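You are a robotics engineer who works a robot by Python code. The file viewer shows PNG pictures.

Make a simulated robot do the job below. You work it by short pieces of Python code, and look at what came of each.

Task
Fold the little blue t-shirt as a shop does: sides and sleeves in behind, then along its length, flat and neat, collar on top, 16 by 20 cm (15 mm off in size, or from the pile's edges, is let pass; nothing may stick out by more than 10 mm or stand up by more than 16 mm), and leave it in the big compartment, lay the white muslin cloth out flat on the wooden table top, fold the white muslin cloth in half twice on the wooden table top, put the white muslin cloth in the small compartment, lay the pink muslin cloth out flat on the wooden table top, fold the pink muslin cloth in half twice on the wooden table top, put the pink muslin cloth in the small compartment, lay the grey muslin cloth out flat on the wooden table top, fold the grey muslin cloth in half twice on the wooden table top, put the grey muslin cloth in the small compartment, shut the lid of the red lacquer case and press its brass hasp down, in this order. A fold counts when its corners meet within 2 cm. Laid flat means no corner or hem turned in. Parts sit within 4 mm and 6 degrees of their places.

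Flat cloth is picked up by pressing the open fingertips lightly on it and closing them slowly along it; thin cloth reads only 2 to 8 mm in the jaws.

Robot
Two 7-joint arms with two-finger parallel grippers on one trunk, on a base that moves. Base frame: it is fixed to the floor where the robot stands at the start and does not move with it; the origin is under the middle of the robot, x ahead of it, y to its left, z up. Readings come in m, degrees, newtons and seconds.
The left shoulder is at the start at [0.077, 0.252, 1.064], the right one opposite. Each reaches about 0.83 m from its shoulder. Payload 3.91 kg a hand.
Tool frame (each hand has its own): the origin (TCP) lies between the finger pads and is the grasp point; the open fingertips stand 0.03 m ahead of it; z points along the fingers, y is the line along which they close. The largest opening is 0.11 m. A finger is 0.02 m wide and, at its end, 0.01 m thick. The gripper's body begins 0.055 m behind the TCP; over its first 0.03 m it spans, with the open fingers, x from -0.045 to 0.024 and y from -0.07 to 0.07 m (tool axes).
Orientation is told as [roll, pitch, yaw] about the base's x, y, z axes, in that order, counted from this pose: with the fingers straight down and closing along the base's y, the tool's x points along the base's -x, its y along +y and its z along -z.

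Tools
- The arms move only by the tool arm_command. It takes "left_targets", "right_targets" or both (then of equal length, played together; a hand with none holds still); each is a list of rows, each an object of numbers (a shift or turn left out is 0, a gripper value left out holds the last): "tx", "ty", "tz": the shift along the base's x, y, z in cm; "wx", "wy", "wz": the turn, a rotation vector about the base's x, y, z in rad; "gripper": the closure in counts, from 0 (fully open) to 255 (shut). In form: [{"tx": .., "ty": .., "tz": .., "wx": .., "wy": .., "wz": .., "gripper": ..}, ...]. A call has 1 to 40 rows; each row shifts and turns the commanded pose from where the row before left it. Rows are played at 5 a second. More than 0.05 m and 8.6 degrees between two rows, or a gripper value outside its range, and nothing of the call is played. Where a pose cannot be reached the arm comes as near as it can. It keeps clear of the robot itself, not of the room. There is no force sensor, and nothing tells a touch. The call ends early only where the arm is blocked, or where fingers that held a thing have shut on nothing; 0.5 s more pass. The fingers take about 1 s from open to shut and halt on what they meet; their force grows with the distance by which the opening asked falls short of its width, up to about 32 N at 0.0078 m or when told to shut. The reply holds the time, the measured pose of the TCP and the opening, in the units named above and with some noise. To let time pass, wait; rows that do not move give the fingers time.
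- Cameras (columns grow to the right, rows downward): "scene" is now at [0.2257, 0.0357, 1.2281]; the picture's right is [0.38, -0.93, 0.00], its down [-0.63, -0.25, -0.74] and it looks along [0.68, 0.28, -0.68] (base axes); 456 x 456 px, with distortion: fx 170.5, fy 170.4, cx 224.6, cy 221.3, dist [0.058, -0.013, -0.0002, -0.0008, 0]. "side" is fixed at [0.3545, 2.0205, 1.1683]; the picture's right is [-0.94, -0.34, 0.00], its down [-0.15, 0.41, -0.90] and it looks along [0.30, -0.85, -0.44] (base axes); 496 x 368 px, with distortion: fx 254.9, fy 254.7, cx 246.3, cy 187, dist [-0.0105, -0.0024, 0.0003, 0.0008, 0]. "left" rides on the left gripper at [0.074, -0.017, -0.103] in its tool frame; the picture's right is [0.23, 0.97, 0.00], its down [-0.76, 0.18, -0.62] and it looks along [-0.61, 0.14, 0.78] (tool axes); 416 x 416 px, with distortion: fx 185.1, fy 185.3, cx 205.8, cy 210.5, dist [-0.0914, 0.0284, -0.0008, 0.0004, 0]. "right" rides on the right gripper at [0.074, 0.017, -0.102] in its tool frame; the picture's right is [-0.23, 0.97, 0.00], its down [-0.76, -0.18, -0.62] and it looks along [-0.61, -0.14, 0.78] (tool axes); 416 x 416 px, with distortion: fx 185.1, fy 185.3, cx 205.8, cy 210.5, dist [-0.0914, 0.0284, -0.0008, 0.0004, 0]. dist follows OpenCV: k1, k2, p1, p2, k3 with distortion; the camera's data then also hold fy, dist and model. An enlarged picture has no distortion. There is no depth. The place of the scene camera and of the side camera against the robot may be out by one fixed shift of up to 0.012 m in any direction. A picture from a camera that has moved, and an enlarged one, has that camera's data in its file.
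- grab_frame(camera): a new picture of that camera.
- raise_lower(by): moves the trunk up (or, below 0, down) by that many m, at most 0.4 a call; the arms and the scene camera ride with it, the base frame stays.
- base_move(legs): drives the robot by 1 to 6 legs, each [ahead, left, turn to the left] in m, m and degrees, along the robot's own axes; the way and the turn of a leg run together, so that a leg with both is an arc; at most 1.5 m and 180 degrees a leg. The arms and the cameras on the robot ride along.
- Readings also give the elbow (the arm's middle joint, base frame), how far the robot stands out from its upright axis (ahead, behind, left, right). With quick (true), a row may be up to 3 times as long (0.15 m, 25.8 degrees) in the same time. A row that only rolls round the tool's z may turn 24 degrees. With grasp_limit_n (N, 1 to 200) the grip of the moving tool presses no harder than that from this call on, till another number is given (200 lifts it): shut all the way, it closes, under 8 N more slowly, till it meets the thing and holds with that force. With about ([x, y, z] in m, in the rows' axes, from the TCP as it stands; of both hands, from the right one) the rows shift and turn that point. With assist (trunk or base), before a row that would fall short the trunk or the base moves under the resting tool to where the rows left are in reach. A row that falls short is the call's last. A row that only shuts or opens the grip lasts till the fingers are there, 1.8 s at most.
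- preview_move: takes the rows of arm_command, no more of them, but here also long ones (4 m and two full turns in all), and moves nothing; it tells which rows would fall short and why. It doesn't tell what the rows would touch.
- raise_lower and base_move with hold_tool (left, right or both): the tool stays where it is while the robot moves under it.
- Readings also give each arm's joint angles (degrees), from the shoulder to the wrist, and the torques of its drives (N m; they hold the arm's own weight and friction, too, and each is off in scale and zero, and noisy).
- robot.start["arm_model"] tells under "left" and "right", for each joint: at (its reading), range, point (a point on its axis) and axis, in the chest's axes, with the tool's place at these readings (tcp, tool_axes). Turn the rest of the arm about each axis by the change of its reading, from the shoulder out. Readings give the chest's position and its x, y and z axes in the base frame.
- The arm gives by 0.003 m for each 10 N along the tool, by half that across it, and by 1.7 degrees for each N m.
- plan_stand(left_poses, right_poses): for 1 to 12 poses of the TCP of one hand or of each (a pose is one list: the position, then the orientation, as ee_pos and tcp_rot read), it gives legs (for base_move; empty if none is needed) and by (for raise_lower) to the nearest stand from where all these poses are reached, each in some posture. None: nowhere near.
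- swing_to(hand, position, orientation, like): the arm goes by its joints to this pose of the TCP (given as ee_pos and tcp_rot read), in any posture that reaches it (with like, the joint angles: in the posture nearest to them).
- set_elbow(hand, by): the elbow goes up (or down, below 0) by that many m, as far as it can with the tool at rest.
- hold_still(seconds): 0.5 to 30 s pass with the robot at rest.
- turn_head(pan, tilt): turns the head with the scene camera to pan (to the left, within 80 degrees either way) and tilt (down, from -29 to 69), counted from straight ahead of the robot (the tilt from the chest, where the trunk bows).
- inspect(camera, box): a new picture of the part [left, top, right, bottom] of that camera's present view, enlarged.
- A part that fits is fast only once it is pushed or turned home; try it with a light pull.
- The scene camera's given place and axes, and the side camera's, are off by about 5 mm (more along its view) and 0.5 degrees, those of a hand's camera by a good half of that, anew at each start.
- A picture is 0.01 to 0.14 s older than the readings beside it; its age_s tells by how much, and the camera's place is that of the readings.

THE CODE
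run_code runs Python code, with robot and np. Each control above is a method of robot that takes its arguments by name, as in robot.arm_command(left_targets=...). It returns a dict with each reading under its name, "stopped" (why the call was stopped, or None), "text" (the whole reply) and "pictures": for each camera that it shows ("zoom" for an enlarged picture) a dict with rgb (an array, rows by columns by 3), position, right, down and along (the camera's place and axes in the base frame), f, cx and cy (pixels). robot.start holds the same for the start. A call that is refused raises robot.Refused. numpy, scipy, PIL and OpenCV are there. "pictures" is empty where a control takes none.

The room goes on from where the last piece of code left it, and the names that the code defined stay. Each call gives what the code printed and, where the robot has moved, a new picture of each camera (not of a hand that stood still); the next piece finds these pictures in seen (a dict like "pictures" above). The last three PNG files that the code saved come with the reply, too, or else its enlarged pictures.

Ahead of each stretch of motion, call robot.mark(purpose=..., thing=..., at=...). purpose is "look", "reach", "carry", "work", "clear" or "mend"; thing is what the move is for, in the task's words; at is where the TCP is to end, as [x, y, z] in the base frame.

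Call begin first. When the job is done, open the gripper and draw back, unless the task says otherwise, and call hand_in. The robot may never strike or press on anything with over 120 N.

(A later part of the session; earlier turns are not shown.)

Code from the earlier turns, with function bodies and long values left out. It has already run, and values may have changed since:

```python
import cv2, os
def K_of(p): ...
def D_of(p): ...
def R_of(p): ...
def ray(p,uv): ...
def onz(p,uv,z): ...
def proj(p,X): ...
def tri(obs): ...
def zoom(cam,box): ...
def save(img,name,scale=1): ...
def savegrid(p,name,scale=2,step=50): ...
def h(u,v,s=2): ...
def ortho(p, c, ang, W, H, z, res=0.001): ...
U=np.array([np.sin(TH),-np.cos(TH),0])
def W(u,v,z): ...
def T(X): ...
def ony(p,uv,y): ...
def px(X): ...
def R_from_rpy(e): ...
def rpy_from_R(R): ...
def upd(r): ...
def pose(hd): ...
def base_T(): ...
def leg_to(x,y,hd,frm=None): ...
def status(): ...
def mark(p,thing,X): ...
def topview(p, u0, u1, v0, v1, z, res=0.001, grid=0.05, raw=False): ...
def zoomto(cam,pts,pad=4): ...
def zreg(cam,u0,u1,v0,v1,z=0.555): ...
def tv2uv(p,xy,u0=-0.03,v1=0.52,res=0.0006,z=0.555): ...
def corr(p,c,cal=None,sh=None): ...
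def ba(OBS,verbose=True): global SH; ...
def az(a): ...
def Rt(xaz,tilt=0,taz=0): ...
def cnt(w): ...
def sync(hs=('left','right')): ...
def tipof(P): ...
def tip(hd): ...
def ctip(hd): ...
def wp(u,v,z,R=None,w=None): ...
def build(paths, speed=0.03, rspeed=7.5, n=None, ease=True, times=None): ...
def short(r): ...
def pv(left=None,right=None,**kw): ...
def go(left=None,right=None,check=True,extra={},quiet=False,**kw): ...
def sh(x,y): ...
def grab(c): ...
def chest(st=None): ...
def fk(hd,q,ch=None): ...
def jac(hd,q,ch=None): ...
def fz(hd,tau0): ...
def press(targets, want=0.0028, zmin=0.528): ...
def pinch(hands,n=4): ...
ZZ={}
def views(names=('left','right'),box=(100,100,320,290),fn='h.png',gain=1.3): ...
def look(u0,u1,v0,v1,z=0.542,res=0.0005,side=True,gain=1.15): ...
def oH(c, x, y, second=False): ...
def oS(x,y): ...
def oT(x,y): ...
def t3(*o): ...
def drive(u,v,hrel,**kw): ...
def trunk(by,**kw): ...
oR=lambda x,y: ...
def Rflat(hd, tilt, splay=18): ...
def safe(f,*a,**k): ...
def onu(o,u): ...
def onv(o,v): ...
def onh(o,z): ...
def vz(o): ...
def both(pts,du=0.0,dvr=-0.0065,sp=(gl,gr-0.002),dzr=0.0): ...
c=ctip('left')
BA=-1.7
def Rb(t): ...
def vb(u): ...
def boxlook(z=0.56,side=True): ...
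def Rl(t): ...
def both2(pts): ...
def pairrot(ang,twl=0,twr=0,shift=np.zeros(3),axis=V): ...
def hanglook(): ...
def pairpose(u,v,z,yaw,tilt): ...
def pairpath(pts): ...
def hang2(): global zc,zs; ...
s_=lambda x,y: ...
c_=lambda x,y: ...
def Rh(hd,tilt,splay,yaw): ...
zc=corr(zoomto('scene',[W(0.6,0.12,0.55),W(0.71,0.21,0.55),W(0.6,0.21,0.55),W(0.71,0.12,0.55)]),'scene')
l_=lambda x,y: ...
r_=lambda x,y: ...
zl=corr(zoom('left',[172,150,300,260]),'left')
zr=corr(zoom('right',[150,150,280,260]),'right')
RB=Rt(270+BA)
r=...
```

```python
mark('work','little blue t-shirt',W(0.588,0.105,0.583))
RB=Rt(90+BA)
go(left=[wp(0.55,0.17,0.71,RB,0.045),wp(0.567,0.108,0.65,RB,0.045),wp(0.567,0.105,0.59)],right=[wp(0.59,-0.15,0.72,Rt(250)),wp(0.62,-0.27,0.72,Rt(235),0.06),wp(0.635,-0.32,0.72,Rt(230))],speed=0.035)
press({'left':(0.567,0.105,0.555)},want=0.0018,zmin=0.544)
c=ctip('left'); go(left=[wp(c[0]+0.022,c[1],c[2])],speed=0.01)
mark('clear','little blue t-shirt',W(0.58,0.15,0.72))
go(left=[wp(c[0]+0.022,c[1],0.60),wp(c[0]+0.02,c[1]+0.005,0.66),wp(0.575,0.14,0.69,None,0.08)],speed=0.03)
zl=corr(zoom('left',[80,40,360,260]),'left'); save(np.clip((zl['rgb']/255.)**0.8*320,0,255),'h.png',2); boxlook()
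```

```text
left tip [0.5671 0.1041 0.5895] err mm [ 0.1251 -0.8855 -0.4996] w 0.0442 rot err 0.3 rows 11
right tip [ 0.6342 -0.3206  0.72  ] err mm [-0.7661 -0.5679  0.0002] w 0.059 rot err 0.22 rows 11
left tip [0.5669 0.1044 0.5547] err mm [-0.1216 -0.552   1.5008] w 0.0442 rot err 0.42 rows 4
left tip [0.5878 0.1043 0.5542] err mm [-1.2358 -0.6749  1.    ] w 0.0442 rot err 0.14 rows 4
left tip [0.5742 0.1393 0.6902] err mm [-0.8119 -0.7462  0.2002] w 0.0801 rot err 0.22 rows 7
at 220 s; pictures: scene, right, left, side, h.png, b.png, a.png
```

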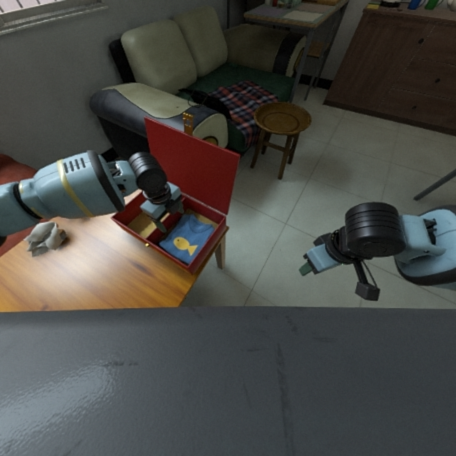

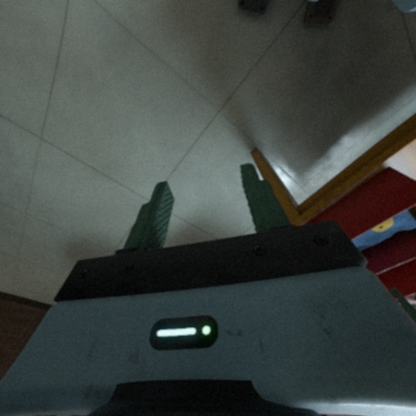

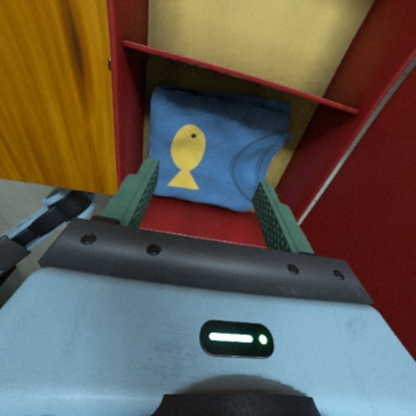

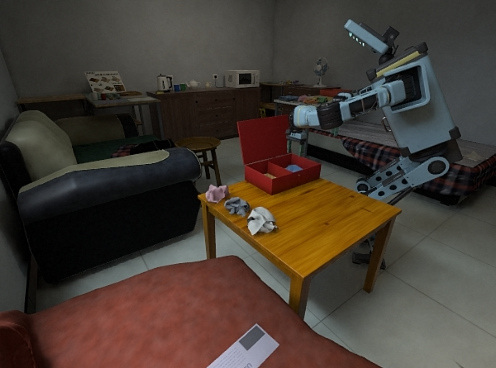

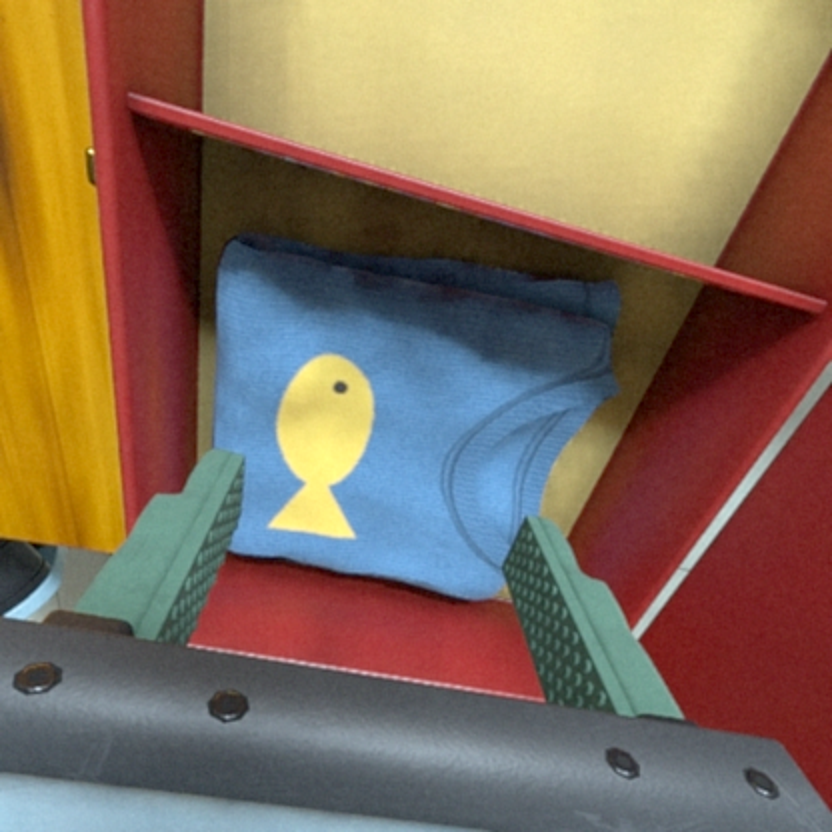

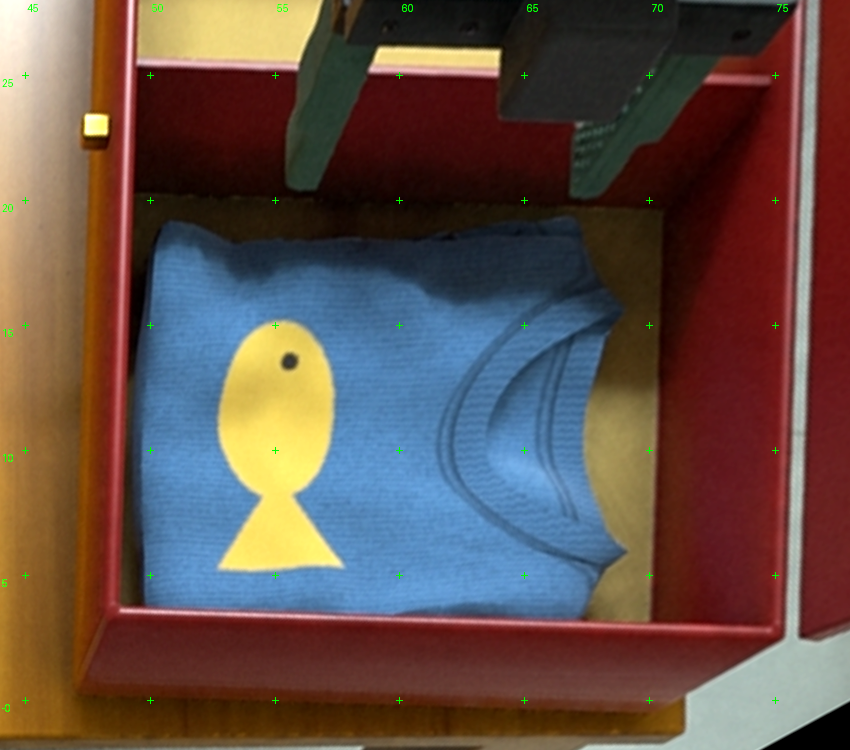

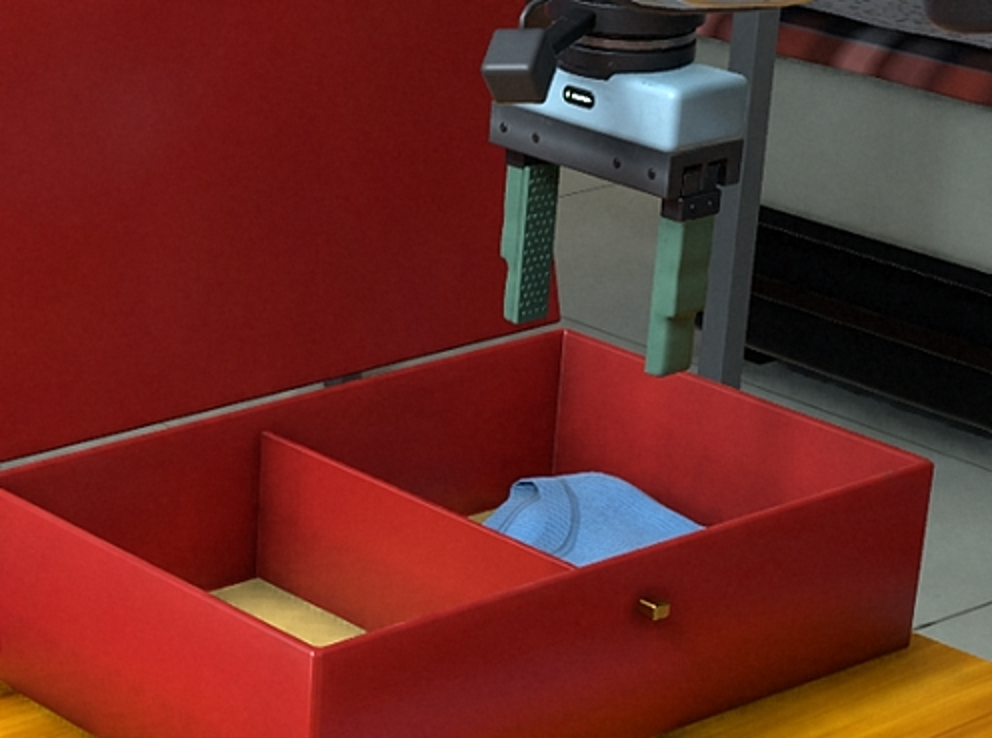

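```python
l_=lambda x,y:(zl,h(x,y,2))
for k,(a,b) in {'eye':((340,387),(290,361)),'tail a':((268,528),(218,569)),'tail b':((356,539),(346,568)),'neck far':((618,394),(623,312)),'front band low':((444,478),(437,445)),
   'fold far corner':((237,238),(167,222)),'hem far corner':((619,284),(577,218)),'shoulder far':((612,325),(583,240)),'fish waist':((317,482),(279,496))}.items():
    print(k,t3(l_(*a),oT(*b)))
for xy in((228,550),(270,558),(330,570),(400,581),(450,596),(480,600)): print('near edge',xy,onh(l_(*xy),0.56),onh(l_(*xy),0.572))
for xy in((280,240),(350,254),(430,259),(500,270),(560,280),(600,281)): print('far hem edge',xy,onh(l_(*xy),0.548))
for xy in((300,255),(400,274),(500,296),(580,315)): print('far top edge',xy,onh(l_(*xy),0.558))
print('side silhouette',[onv(oS(*xy),v) for xy in((600,473),(650,497),(700,525)) for v in(0.03,0.045)])
a=topview(zl,0.47,0.72,0.0,0.22,0.562,0.0004,raw=True); b=topview(ZZ['scene'],0.47,0.72,0.0,0.22,0.562,0.0004,raw=True)
def enh(im):
    g=im.astype(np.float32).mean(2); return np.clip(128+(g-cv2.GaussianBlur(g,(0,0),25))*5,0,255)
save(np.hstack([enh(a),enh(b)]),'b.png')
```

```text
eye (array([0.5545, 0.1355, 0.5609]), array([1.3, 1.3]))
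tail a (array([0.5255, 0.0508, 0.5648]), array([0.7, 0.7]))
tail b (array([0.577 , 0.0521, 0.5623]), array([0.7, 0.7]))
neck far (array([0.6924, 0.1586, 0.5535]), array([0.1, 0.1]))
front band low (array([0.6152, 0.1008, 0.5627]), array([1.3, 1.3]))
fold far corner (array([0.5042, 0.1869, 0.5686]), array([1.2, 1.2]))
hem far corner (array([0.6762, 0.2026, 0.5426]), array([2., 2.]))
shoulder far (array([0.6749, 0.1872, 0.5542]), array([0.8, 0.8]))
fish waist (array([0.5502, 0.0822, 0.5594]), array([1.5, 1.5]))
near edge (228, 550) [0.5016 0.0277 0.56  ] [0.504  0.0362 0.572 ]
near edge (270, 558) [0.527  0.0268 0.56  ] [0.5283 0.0354 0.572 ]
near edge (330, 570) [0.5646 0.0252 0.56  ] [0.5641 0.0338 0.572 ]
near edge (400, 581) [0.6096 0.0256 0.56  ] [0.6071 0.0342 0.572 ]
near edge (450, 596) [0.6444 0.0202 0.56  ] [0.6403 0.029  0.572 ]
near edge (480, 600) [0.6647 0.0208 0.56  ] [0.6596 0.0297 0.572 ]
far hem edge (280, 240) [0.5175 0.1884 0.548 ]
far hem edge (350, 254) [0.5485 0.1895 0.548 ]
far hem edge (430, 259) [0.584  0.1948 0.548 ]
far hem edge (500, 270) [0.6162 0.1971 0.548 ]
far hem edge (560, 280) [0.6445 0.1989 0.548 ]
far hem edge (600, 281) [0.6626 0.2022 0.548 ]
far top edge (300, 255) [0.5278 0.1857 0.558 ]
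far top edge (400, 274) [0.5715 0.1875 0.558 ]
far top edge (500, 296) [0.6174 0.1883 0.558 ]
far top edge (580, 315) [0.6559 0.1884 0.558 ]
side silhouette [array([0.6594, 0.03  , 0.572 ]), array([0.6462, 0.045 , 0.5795]), array([0.625 , 0.03  , 0.5696]), array([0.6123, 0.045 , 0.5771]), array([0.5914, 0.03  , 0.5651]), array([0.5791, 0.045 , 0.5727])]
at 220 s; pictures: b.png
```

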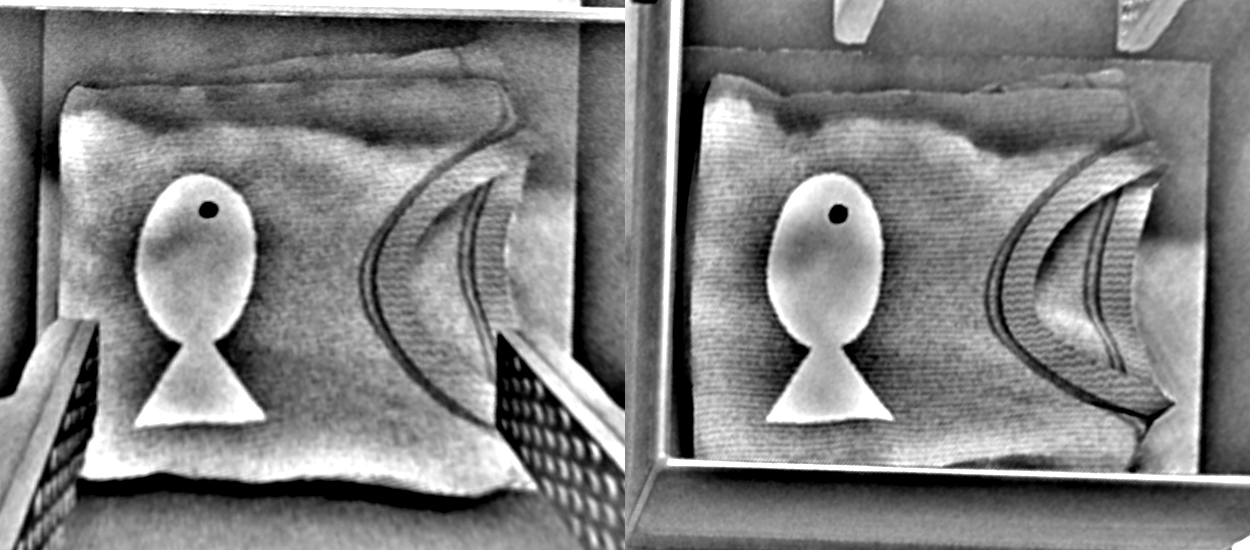

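```python
mark('mend','little blue t-shirt',W(0.585,0.047,0.583))
go(left=[wp(0.582,0.075,0.665,RB,0.098),wp(0.585,0.058,0.59)],speed=0.03)
press({'left':(0.585,0.058,0.5535)},want=0.0016,zmin=0.546)
c=ctip('left'); go(left=[wp(c[0],c[1]-0.011,c[2])],speed=0.01)
go(left=[wp(c[0],c[1]-0.008,0.59),wp(0.605,0.11,0.625,None,0.088),wp(0.62,0.15,0.63)],speed=0.03)
def llook(z=0.555,u0=0.47,u1=0.73,v0=0.0,v1=0.23):
    global zl
    zl=corr(zoom('left',[40,20,400,260]),'left'); save(np.clip((zl['rgb']/255.)**0.7*330,0,255),'h.png',2)
llook(); boxlook(side=False)
```

```text
left tip [0.5843 0.0567 0.5895] err mm [-0.7232 -1.3083 -0.4998] w 0.098 rot err 0.22 rows 7
left tip [0.5852 0.0571 0.5543] err mm [ 0.2481 -0.9409  2.4008] w 0.0983 rot err 0.44 rows 4
left tip [0.5858 0.048  0.5545] err mm [0.7862 1.0007 2.6016] w 0.098 rot err 0.59 rows 3
left tip [0.6196 0.1501 0.6297] err mm [-0.4339  0.1207 -0.2999] w 0.0879 rot err 0.14 rows 7
at 225 s; pictures: scene, left, side, h.png, b.png
```

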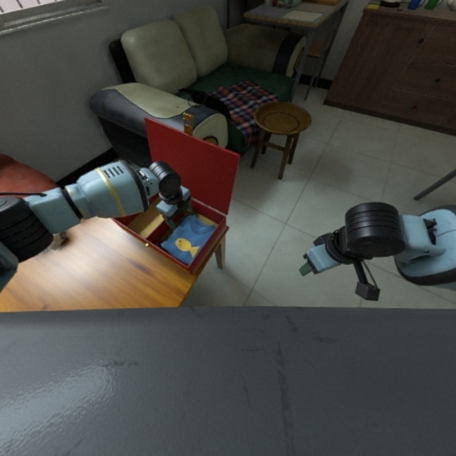

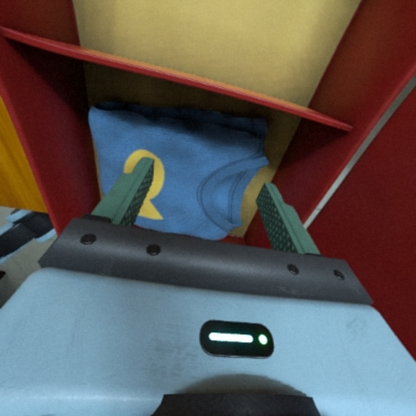

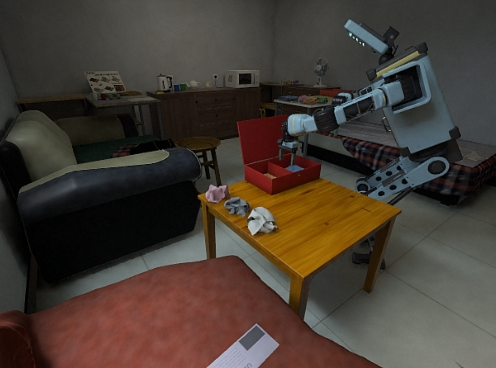

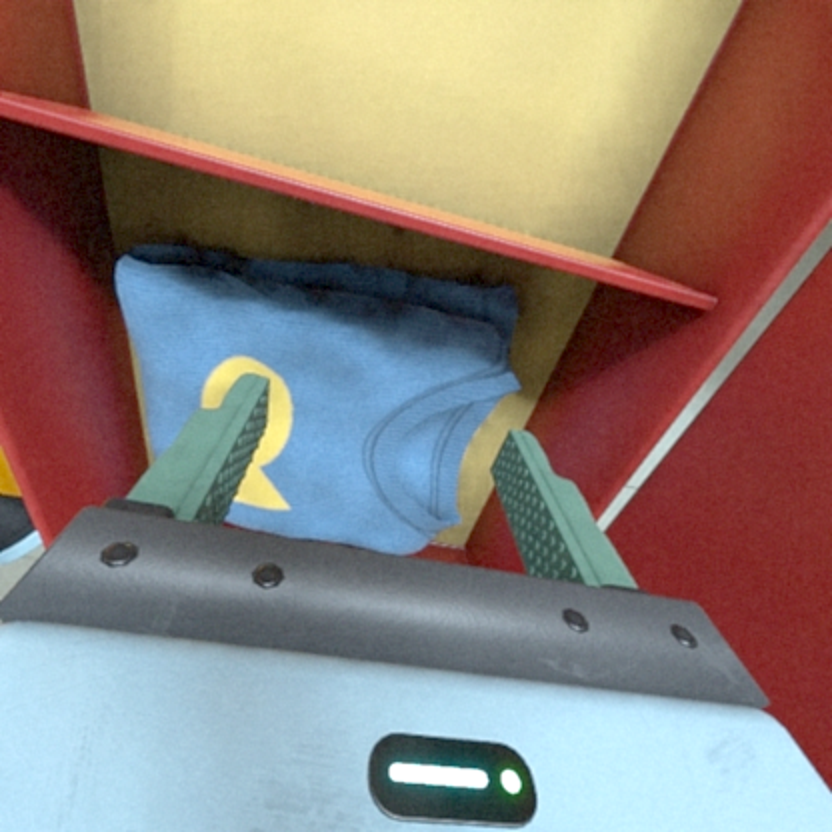

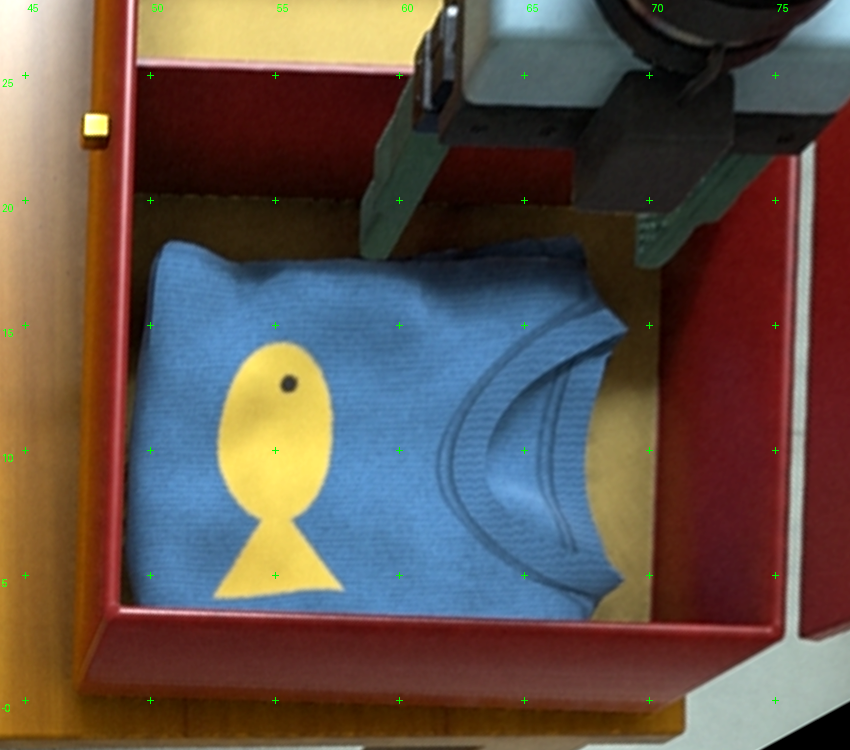

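```python
print('hem corner',t3(l_(515,287),oT(578,238)),onh(l_(515,287),0.547))
print('shoulder',t3(l_(499,331),oT(585,262)),onh(l_(499,331),0.554))
print('neck far',t3(l_(522,389),oT(628,329)),'neck near',t3(l_(461,523),oT(625,579)))
for xy in((140,246),(260,262),(340,264),(420,279),(480,287)): print('far hem edge',xy,onh(l_(*xy),0.546))
for xy in((135,259),(280,282),(360,295),(420,305),(470,319)): print('far top edge',xy,onh(l_(*xy),0.556))
print('divider',onh(l_(400,222),0.617),onh(l_(620,286),0.617))
save(np.clip(topview(zl,0.47,0.73,0.1,0.22,0.55,0.00025)*2.5,0,255),'b.png')
```

```text
hem corner (array([0.6757, 0.1939, 0.5439]), array([2.4, 2.4])) [0.6721 0.1948 0.547 ]
shoulder (array([0.6714, 0.1757, 0.5587]), array([2.9, 2.9])) [0.67   0.1752 0.554 ]
neck far (array([0.6925, 0.1498, 0.5574]), array([0.1, 0.1])) neck near (array([0.6912, 0.0491, 0.5582]), array([0.3, 0.3]))
far hem edge (140, 246) [0.4952 0.1762 0.546 ]
far hem edge (260, 262) [0.5498 0.1807 0.546 ]
far hem edge (340, 264) [0.587  0.1874 0.546 ]
far hem edge (420, 279) [0.6259 0.1888 0.546 ]
far hem edge (480, 287) [0.6557 0.1912 0.546 ]
far top edge (135, 259) [0.497  0.1727 0.556 ]
far top edge (280, 282) [0.5613 0.1762 0.556 ]
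far top edge (360, 295) [0.5987 0.1782 0.556 ]
far top edge (420, 305) [0.6276 0.1796 0.556 ]
far top edge (470, 319) [0.6532 0.1783 0.556 ]
divider [0.6076 0.2142 0.617 ] [0.6822 0.2115 0.617 ]
at 225 s; pictures: b.png
```

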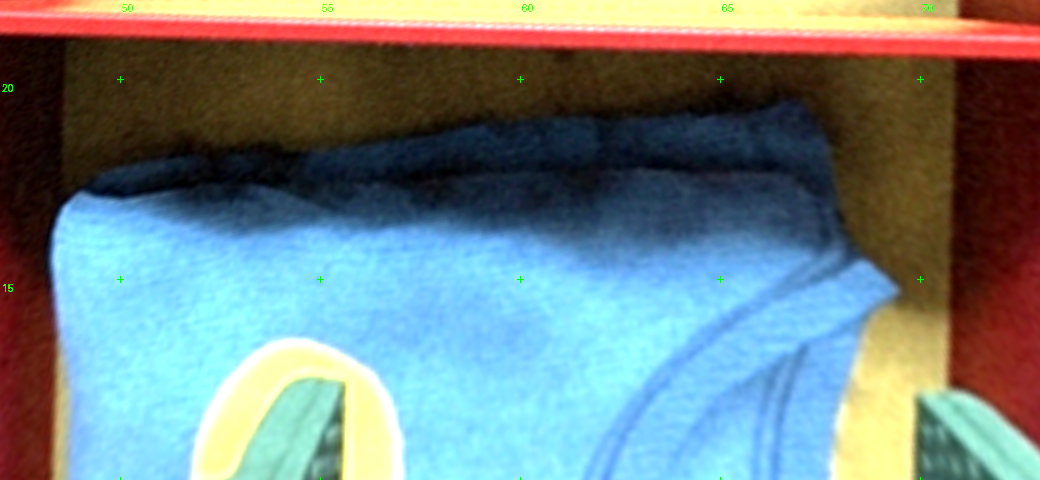

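```python
def two(A,B,zA,zB):
    A=np.array(A);B=np.array(B); d=B-A; L=np.linalg.norm(d); a=np.degrees(np.arctan2(d[1],d[0]))%360
    t=np.degrees(np.arctan2(zB-zA,L)); c=(A+B)/2
    return c,(zA+zB)/2,a,t,np.hypot(L,zB-zA)-0.01
A0=(0.669,0.1935); B0=(0.577,0.1705)
c,z,a,t,w=two(A0,B0,0.5455,0.5545); print(c,z,a,t,w)
R1=Rt(a-90,t,a)
go(left=[wp(c[0],c[1]-0.004,0.60,R1,w),wp(*c,0.568)],speed=0.02)
views(('left',),box=(110,110,320,240),gain=3)
pa=tipof(pose('left'))-pose('left')[1][:,1]*(w/2+0.005)*np.sign(pose('left')[1][:,1]@-U); print(T(pa))
save(np.clip(topview(ZZ['left'],0.53,0.73,0.12,0.23,0.546,0.00025)*3,0,255),'b.png')
```

```text
[0.623 0.182] 0.55 194.03624346792645 5.421431924153863 0.08525754563287895
left tip [0.623  0.1811 0.5679] err mm [ 0.0106 -0.8997 -0.0765] w 0.0848 rot err 0.25 rows 6
[0.669  0.1926 0.5636]
at 227 s; pictures: scene, left, side, h.png, b.png
```

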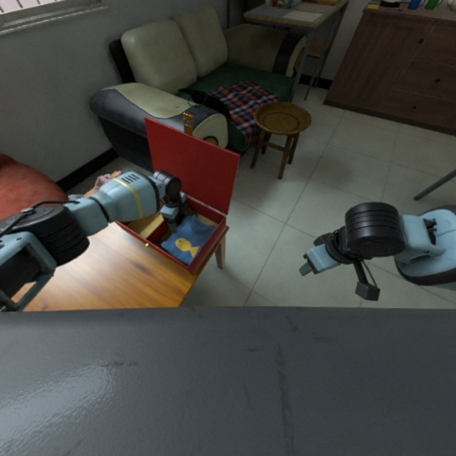

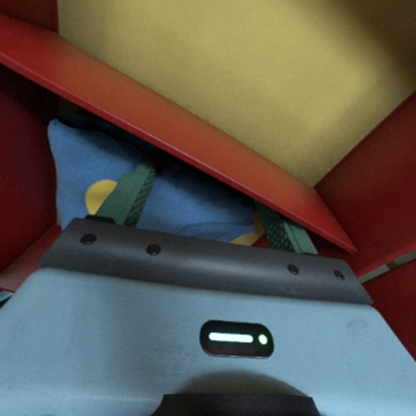

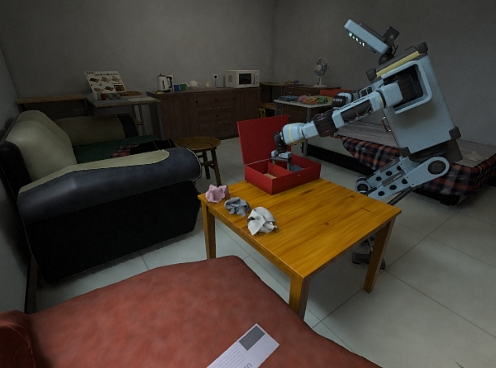

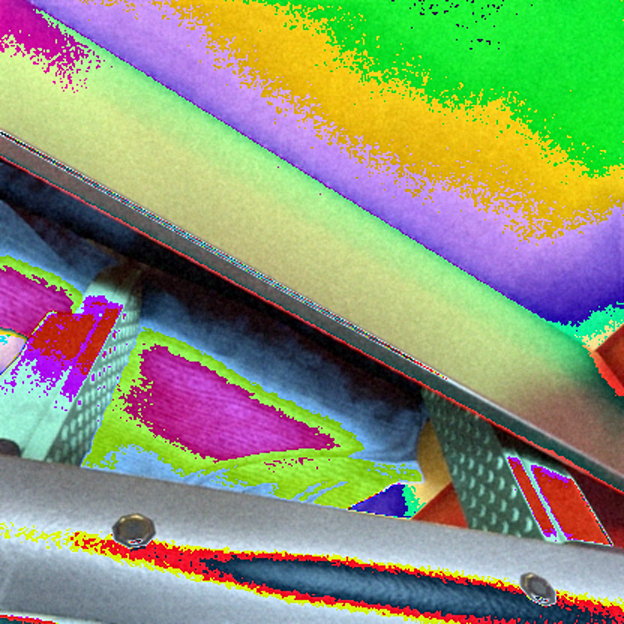

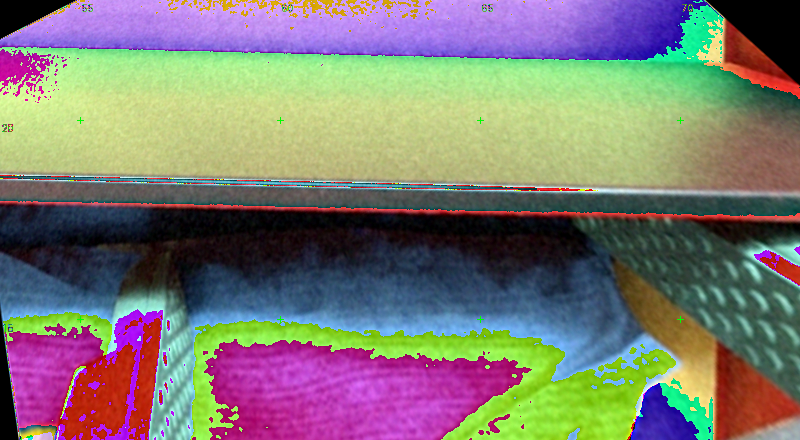

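```python
go(left=[wp(*c,0.5478)],speed=0.012)
def farlook(fn='b.png'):
    global zc
    zc=corr(zoomto('scene',[W(0.53,0.12,0.55),W(0.71,0.21,0.55),W(0.53,0.21,0.58),W(0.71,0.12,0.55)]),'scene')
    ZZ['scene']=zc; ZZ['tv']=(0.5,0.25,0.00025,0.548)
    save(np.clip((topview(zc,0.5,0.73,0.1,0.25,0.548,0.00025)/255.)**0.65*340,0,255),fn)
farlook()
```

```text
left tip [0.6235 0.1813 0.5523] err mm [ 0.4644 -0.683   4.5053] w 0.0845 rot err 0.64 rows 4
at 228 s; pictures: scene, left, side, b.png
```

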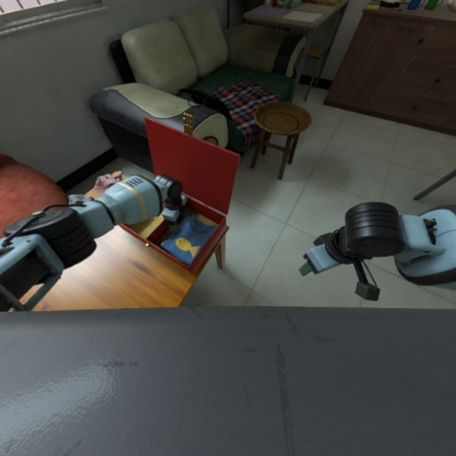

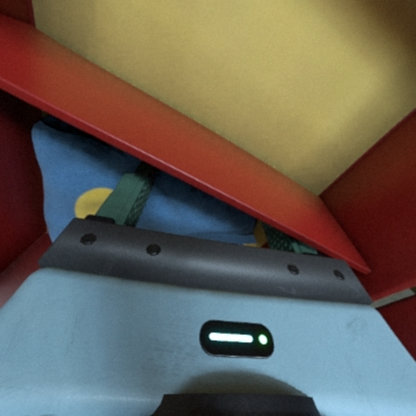

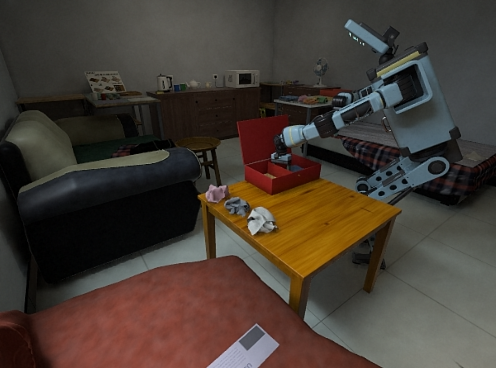

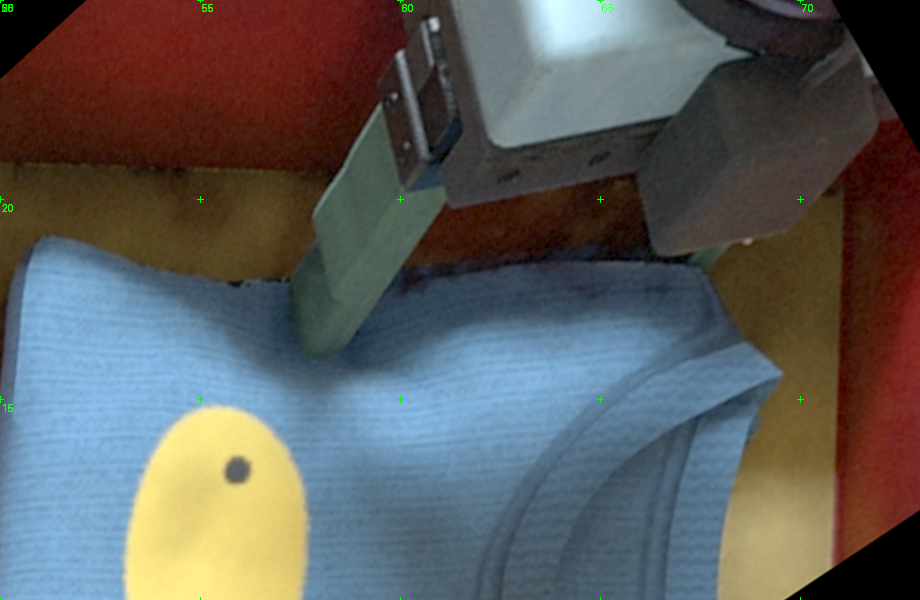

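```python
B1=(0.5645,0.1755)
c1,z1,a1,t1,w1=two(A0,B1,0.5455,0.5545); print(c1,a1,t1,w1)
go(left=[wp(*c,0.5503)],n=1)
go(left=[wp(*c1,0.5503,Rt(a1-90,t1,a1),w1)],n=3,ease=False)
farlook()
```

```text
[0.6168 0.1845] 189.7732264871794 4.85132418192165 0.09642015786494593
left tip [0.6233 0.1813 0.5525] err mm [ 0.2881 -0.716   2.2098] w 0.0845 rot err 0.57 rows 1
left tip [0.6187 0.1841 0.5526] err mm [ 1.9365 -0.4043  2.2846] w 0.0962 rot err 0.59 rows 3
at 230 s; pictures: scene, left, side, b.png
```

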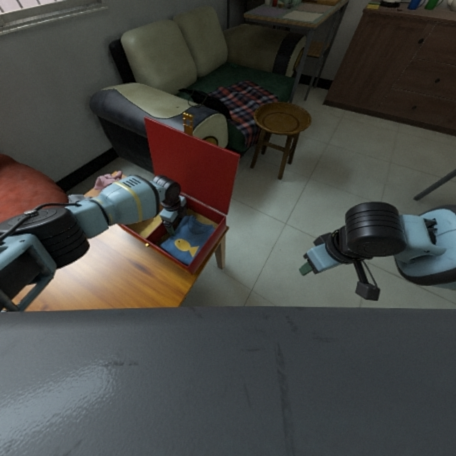

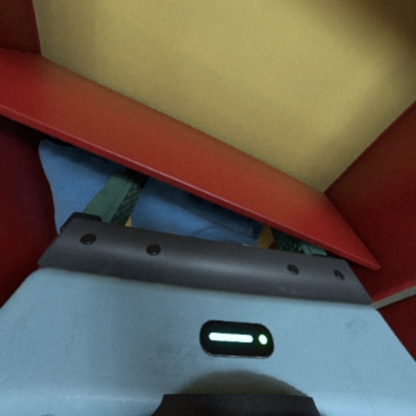

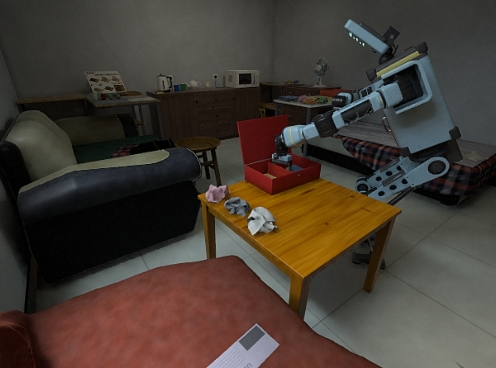

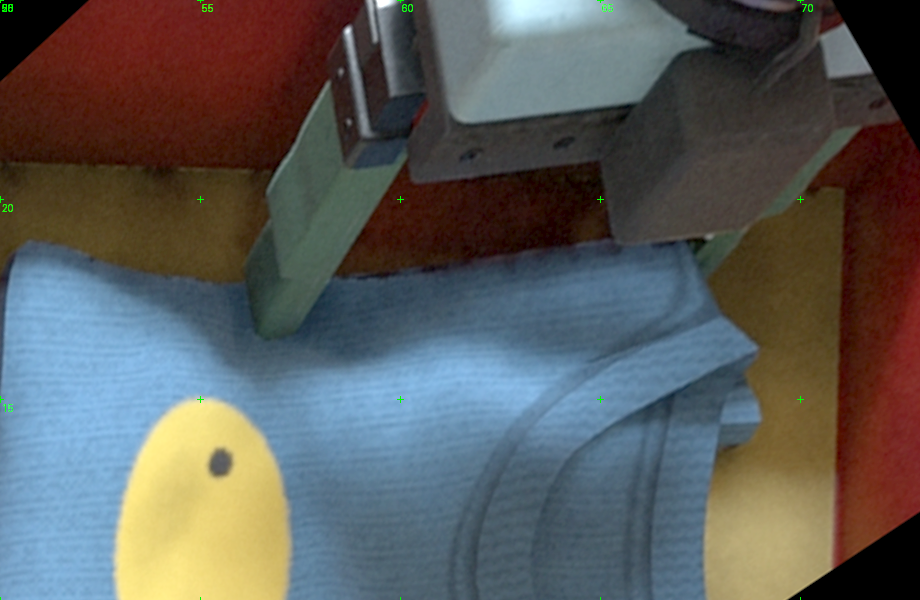

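```python
import inspect as _i
status()
```

```text
t 229.6 stopped None base [  0.2133  -0.2905 -59.7   ] chest [ 0.2674 -0.2605  1.0747] travel [-0.327, 0.188]
left [0.6209 0.1846 0.5825] w 0.0962 q [91.8, 19.4, -86.8, 50.7, 72.7, -70.8, -76.8] elbow [0.3549 0.1789 0.9021]
right [ 0.6348 -0.3206  0.7504] w 0.059 q [79.9, 58.8, -70.2, 135.9, 63.0, -93.0, 53.0] elbow [ 0.6777 -0.6255  0.939 ]
at 230 s; pictures: none, as the robot has not moved
```

```python
c=ctip('left'); print(c)
mark('clear','little blue t-shirt',W(c[0]-0.02,c[1]-0.02,0.70))
go(left=[wp(c[0],c[1],c[2]+0.02),wp(c[0]-0.005,c[1]-0.008,0.62),wp(c[0]-0.03,c[1]-0.03,0.68)],speed=0.12)
boxlook()
```

```text
[0.6168 0.1845 0.5503]
left tip [0.586  0.154  0.6794] err mm [-0.7222 -0.4572 -0.5947] w 0.0962 rot err 0.13 rows 5
at 231 s; pictures: scene, left, side, b.png, a.png
```

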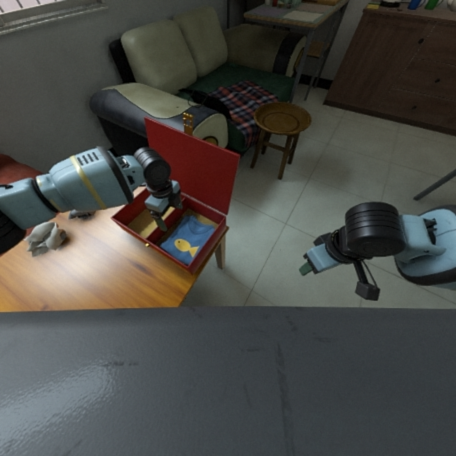

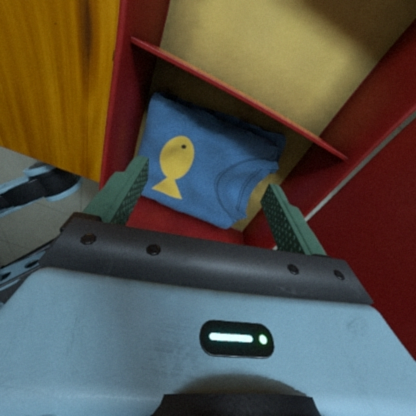

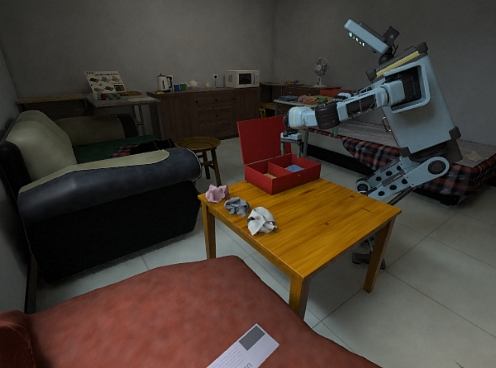

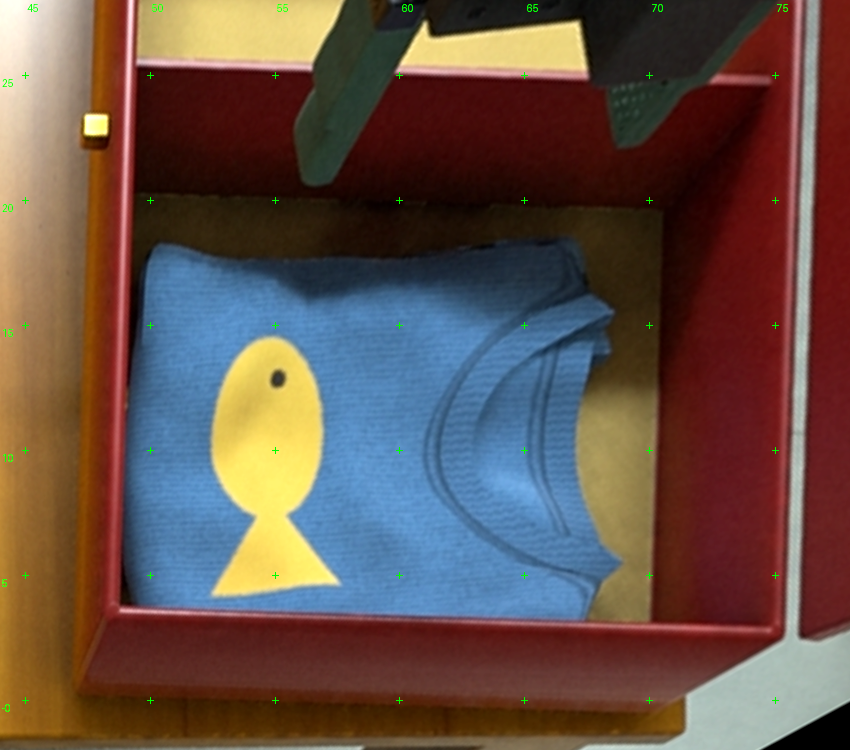

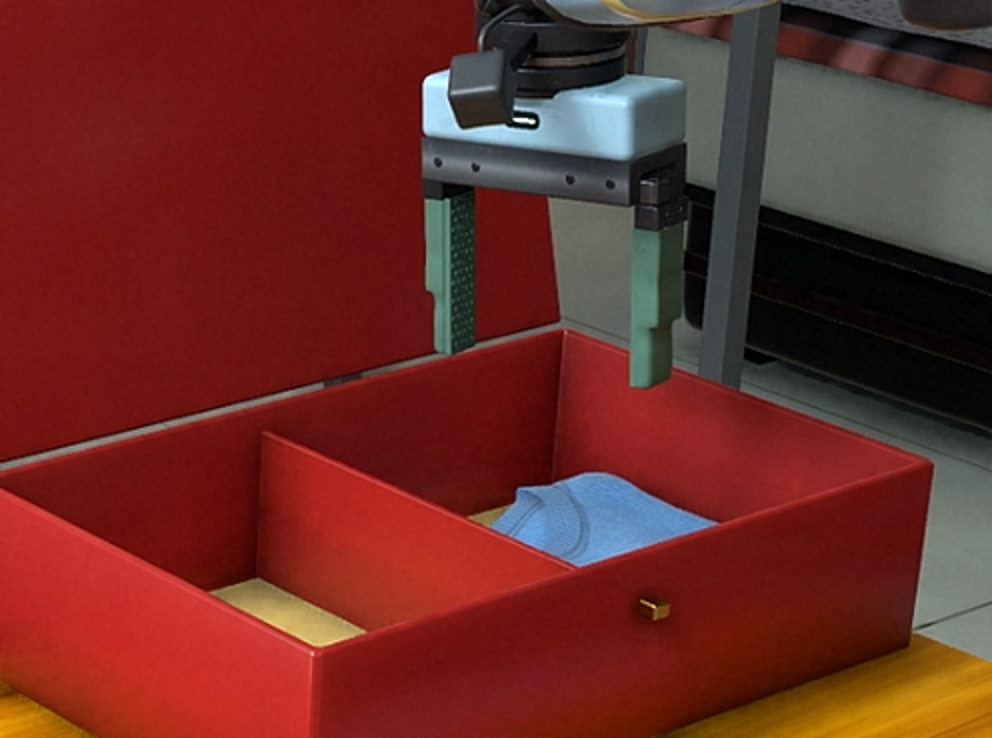

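```python
zl=corr(zoom('left',[130,80,300,250]),'left'); save(np.clip((zl['rgb']/255.)**0.7*330,0,255),'h.png',1)
farlook('b.png')
save(np.clip((topview(zl,0.47,0.73,0.0,0.23,0.555,0.0003)/255.)**0.7*330,0,255),'a.png')
print(zl['rgb'].shape, zl['position'],T(zl['position']))
```

```text
(416, 416, 3) [0.6125 0.6935 0.812 ] [0.5635 0.2253 0.812 ]
at 231 s; pictures: h.png, b.png, a.png
```

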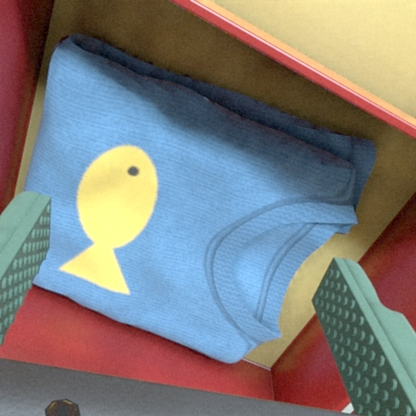

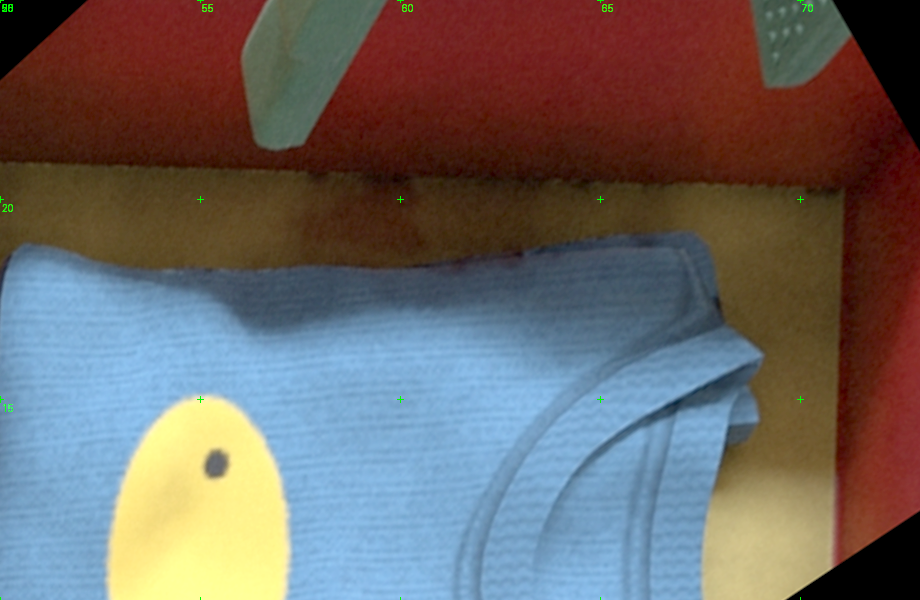

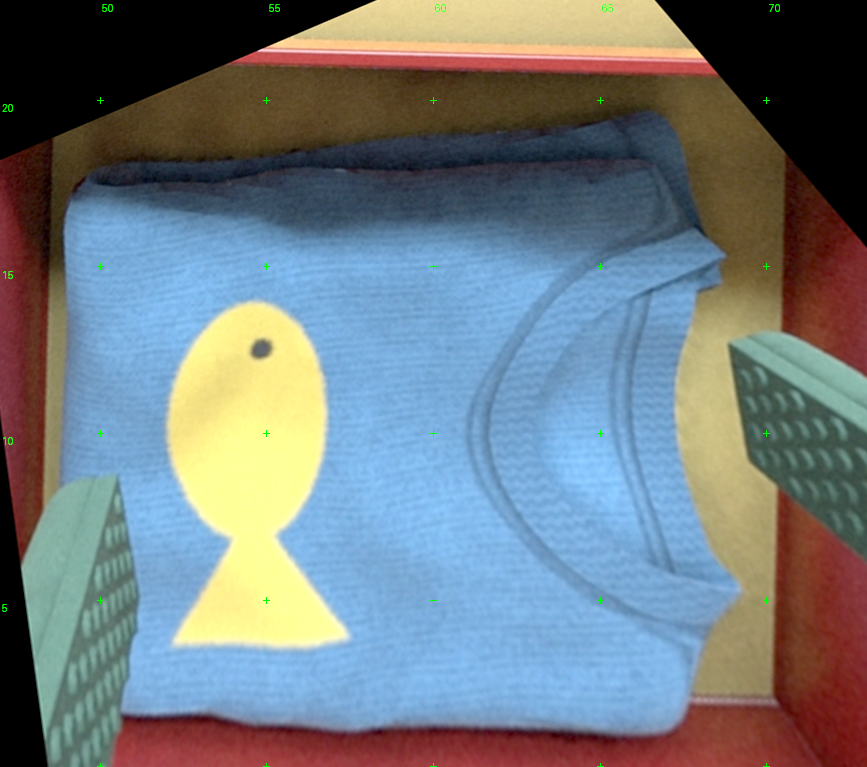

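```python
zs=corr(zoomto('side',[W(0.55,0.0,0.55),W(0.70,0.0,0.59),W(0.70,0.12,0.55),W(0.55,0.1,0.59)]),'side'); ZZ['side']=zs
save(np.clip(zs['rgb']*1.5,0,255),'a.png',2)
def oL(x,y): return (zl,proj(zl,W(0.47+x*0.0003,0.23-y*0.0003,0.555)))
ZB=corr(zoomto('scene',[W(0.47,0.0,0.55),W(0.72,0.21,0.56),W(0.47,0.21,0.56),W(0.72,0.0,0.56)]),'scene'); ZZ['scene']=ZB; ZZ['tv']=(0.47,0.23,0.0003,0.555)
save(np.clip((topview(ZB,0.47,0.73,0.0,0.23,0.555,0.0003)/255.)**0.7*330,0,255),'b.png')
print(T(ZB['position']),T(zs['position']))
```

```text
[ 0.3919 -0.1797  1.1937] [-0.3742  1.2048  1.1581]
at 231 s; pictures: a.png, b.png
```

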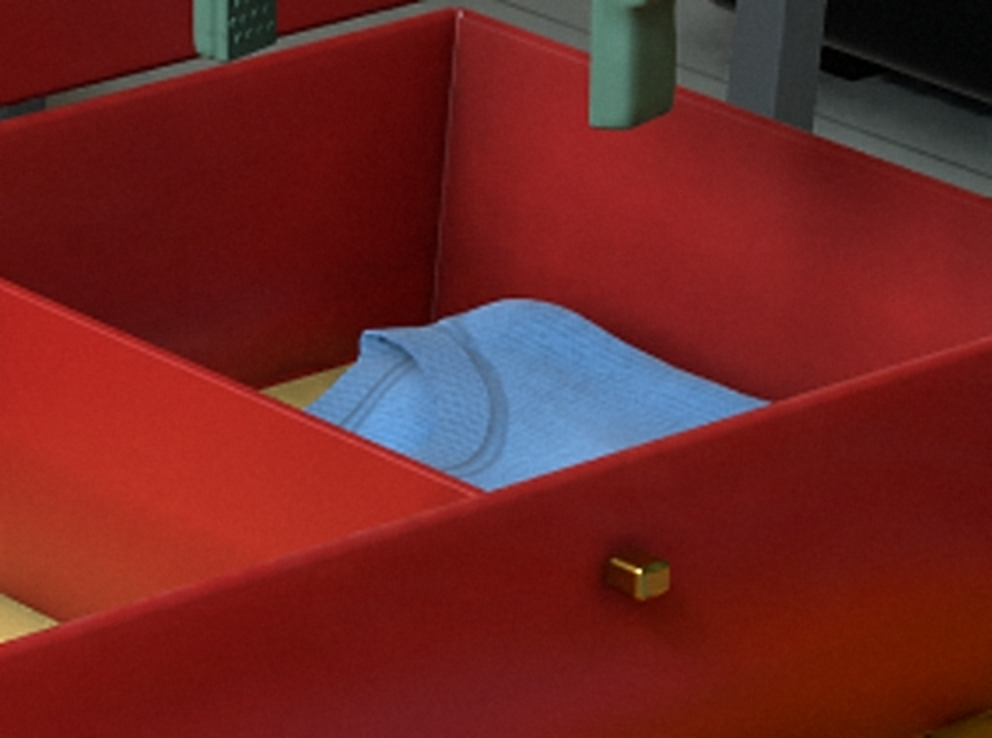

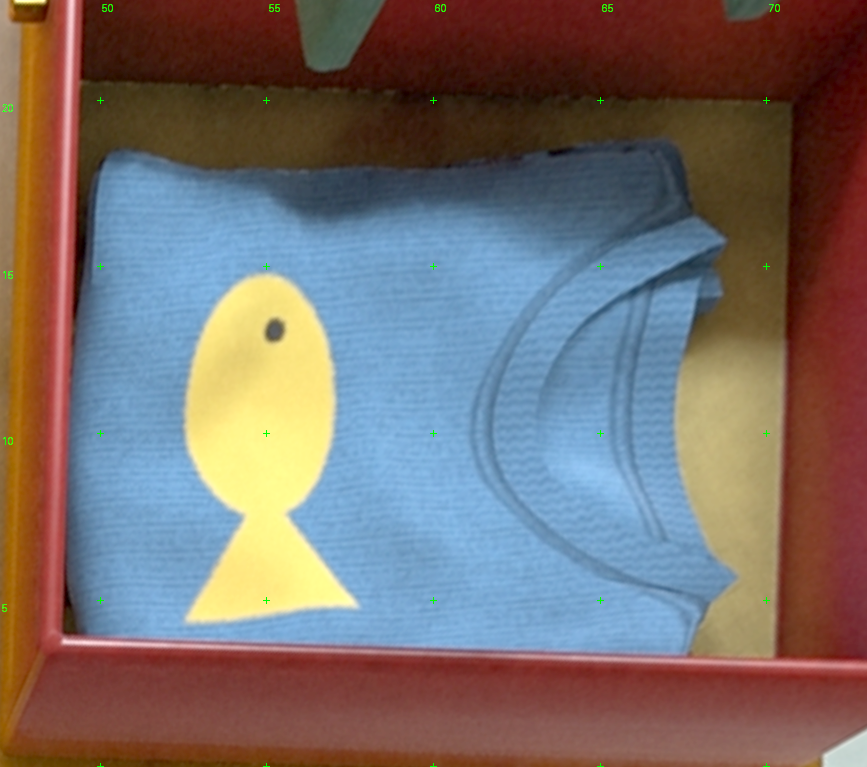

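```python
for nm,a,b in [('eye',(261,349),(275,330)),('tailL',(173,643),(186,622)),('tailR',(350,637),(360,606)),('neckN',(740,589),(738,577)),('neckF',(726,256),(727,241)),('neckF2',(697,229),(696,215)),('hemflap',(721,284),(722,294)),('shF',(647,161),(657,151)),('hemF',(660,113),(672,141)),('foldF',(88,182),(110,152)),('collar',(468,428),(472,425)),('backneck',(674,400),(675,420)),('shN',(703,637),(700,615))]:
    print(nm,t3(oL(*a),oT(*b)))
print('near shoulder',t3(oL(675,732),oS(525,299)), t3(oL(685,720),oS(490,303)))
print('near neck',t3(oL(740,589),oS(362,333)))
print('near edge mid',[ (onh(oL(x,y),z)[:2].round(3),z) for x,y in[(130,712),(250,720),(350,729),(500,727),(660,734)] for z in(0.555,0.565)])
for x,y in[(600,330),(680,370),(760,402)]: print([onv(oS(x,y),v).round(3) for v in(0.012,0.02,0.028)])
```

```text
eye (array([0.5497, 0.1278, 0.5623]), array([1., 1.]))
tailL (array([0.5237, 0.0414, 0.5613]), array([0.8, 0.8]))
tailR (array([0.575 , 0.0451, 0.5638]), array([0.4, 0.4]))
neckN (array([0.69  , 0.0557, 0.5584]), array([0.2, 0.2]))
neckF (array([0.6853, 0.1547, 0.5605]), array([0.2, 0.2]))
neckF2 (array([0.6765, 0.1626, 0.5603]), array([0.1, 0.1]))
hemflap (array([0.6882, 0.1436, 0.5513]), array([0.1, 0.1]))
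shF (array([0.664 , 0.1822, 0.559 ]), array([1.3, 1.3]))
hemF (array([0.675 , 0.1945, 0.5426]), array([1.8, 1.8]))
foldF (array([0.5003, 0.1776, 0.5676]), array([0.6, 0.6]))
collar (array([0.6107, 0.102 , 0.5562]), array([0.5, 0.5]))
backneck (array([0.6752, 0.107 , 0.5483]), array([0.2, 0.2]))
shN (array([0.6777, 0.0434, 0.5611]), array([0.4, 0.4]))
near shoulder (array([0.667 , 0.0223, 0.5686]), array([0.6, 0.6])) (array([0.6712, 0.0275, 0.5681]), array([2.8, 2.8]))
near neck (array([0.6895, 0.0573, 0.5604]), array([0.4, 0.4]))
near edge mid [(array([0.509, 0.016]), 0.555), (array([0.511, 0.025]), 0.565), (array([0.545, 0.014]), 0.555), (array([0.546, 0.022]), 0.565), (array([0.575, 0.011]), 0.555), (array([0.575, 0.02 ]), 0.565), (array([0.62 , 0.012]), 0.555), (array([0.618, 0.02 ]), 0.565), (array([0.668, 0.01 ]), 0.555), (array([0.664, 0.018]), 0.565)]
[array([0.651, 0.012, 0.563]), array([0.644, 0.02 , 0.566]), array([0.637, 0.028, 0.57 ])]
[array([0.624, 0.012, 0.56 ]), array([0.617, 0.02 , 0.564]), array([0.611, 0.028, 0.568])]
[array([0.598, 0.012, 0.56 ]), array([0.591, 0.02 , 0.564]), array([0.585, 0.028, 0.568])]
at 231 s; pictures: none, as the robot has not moved
```

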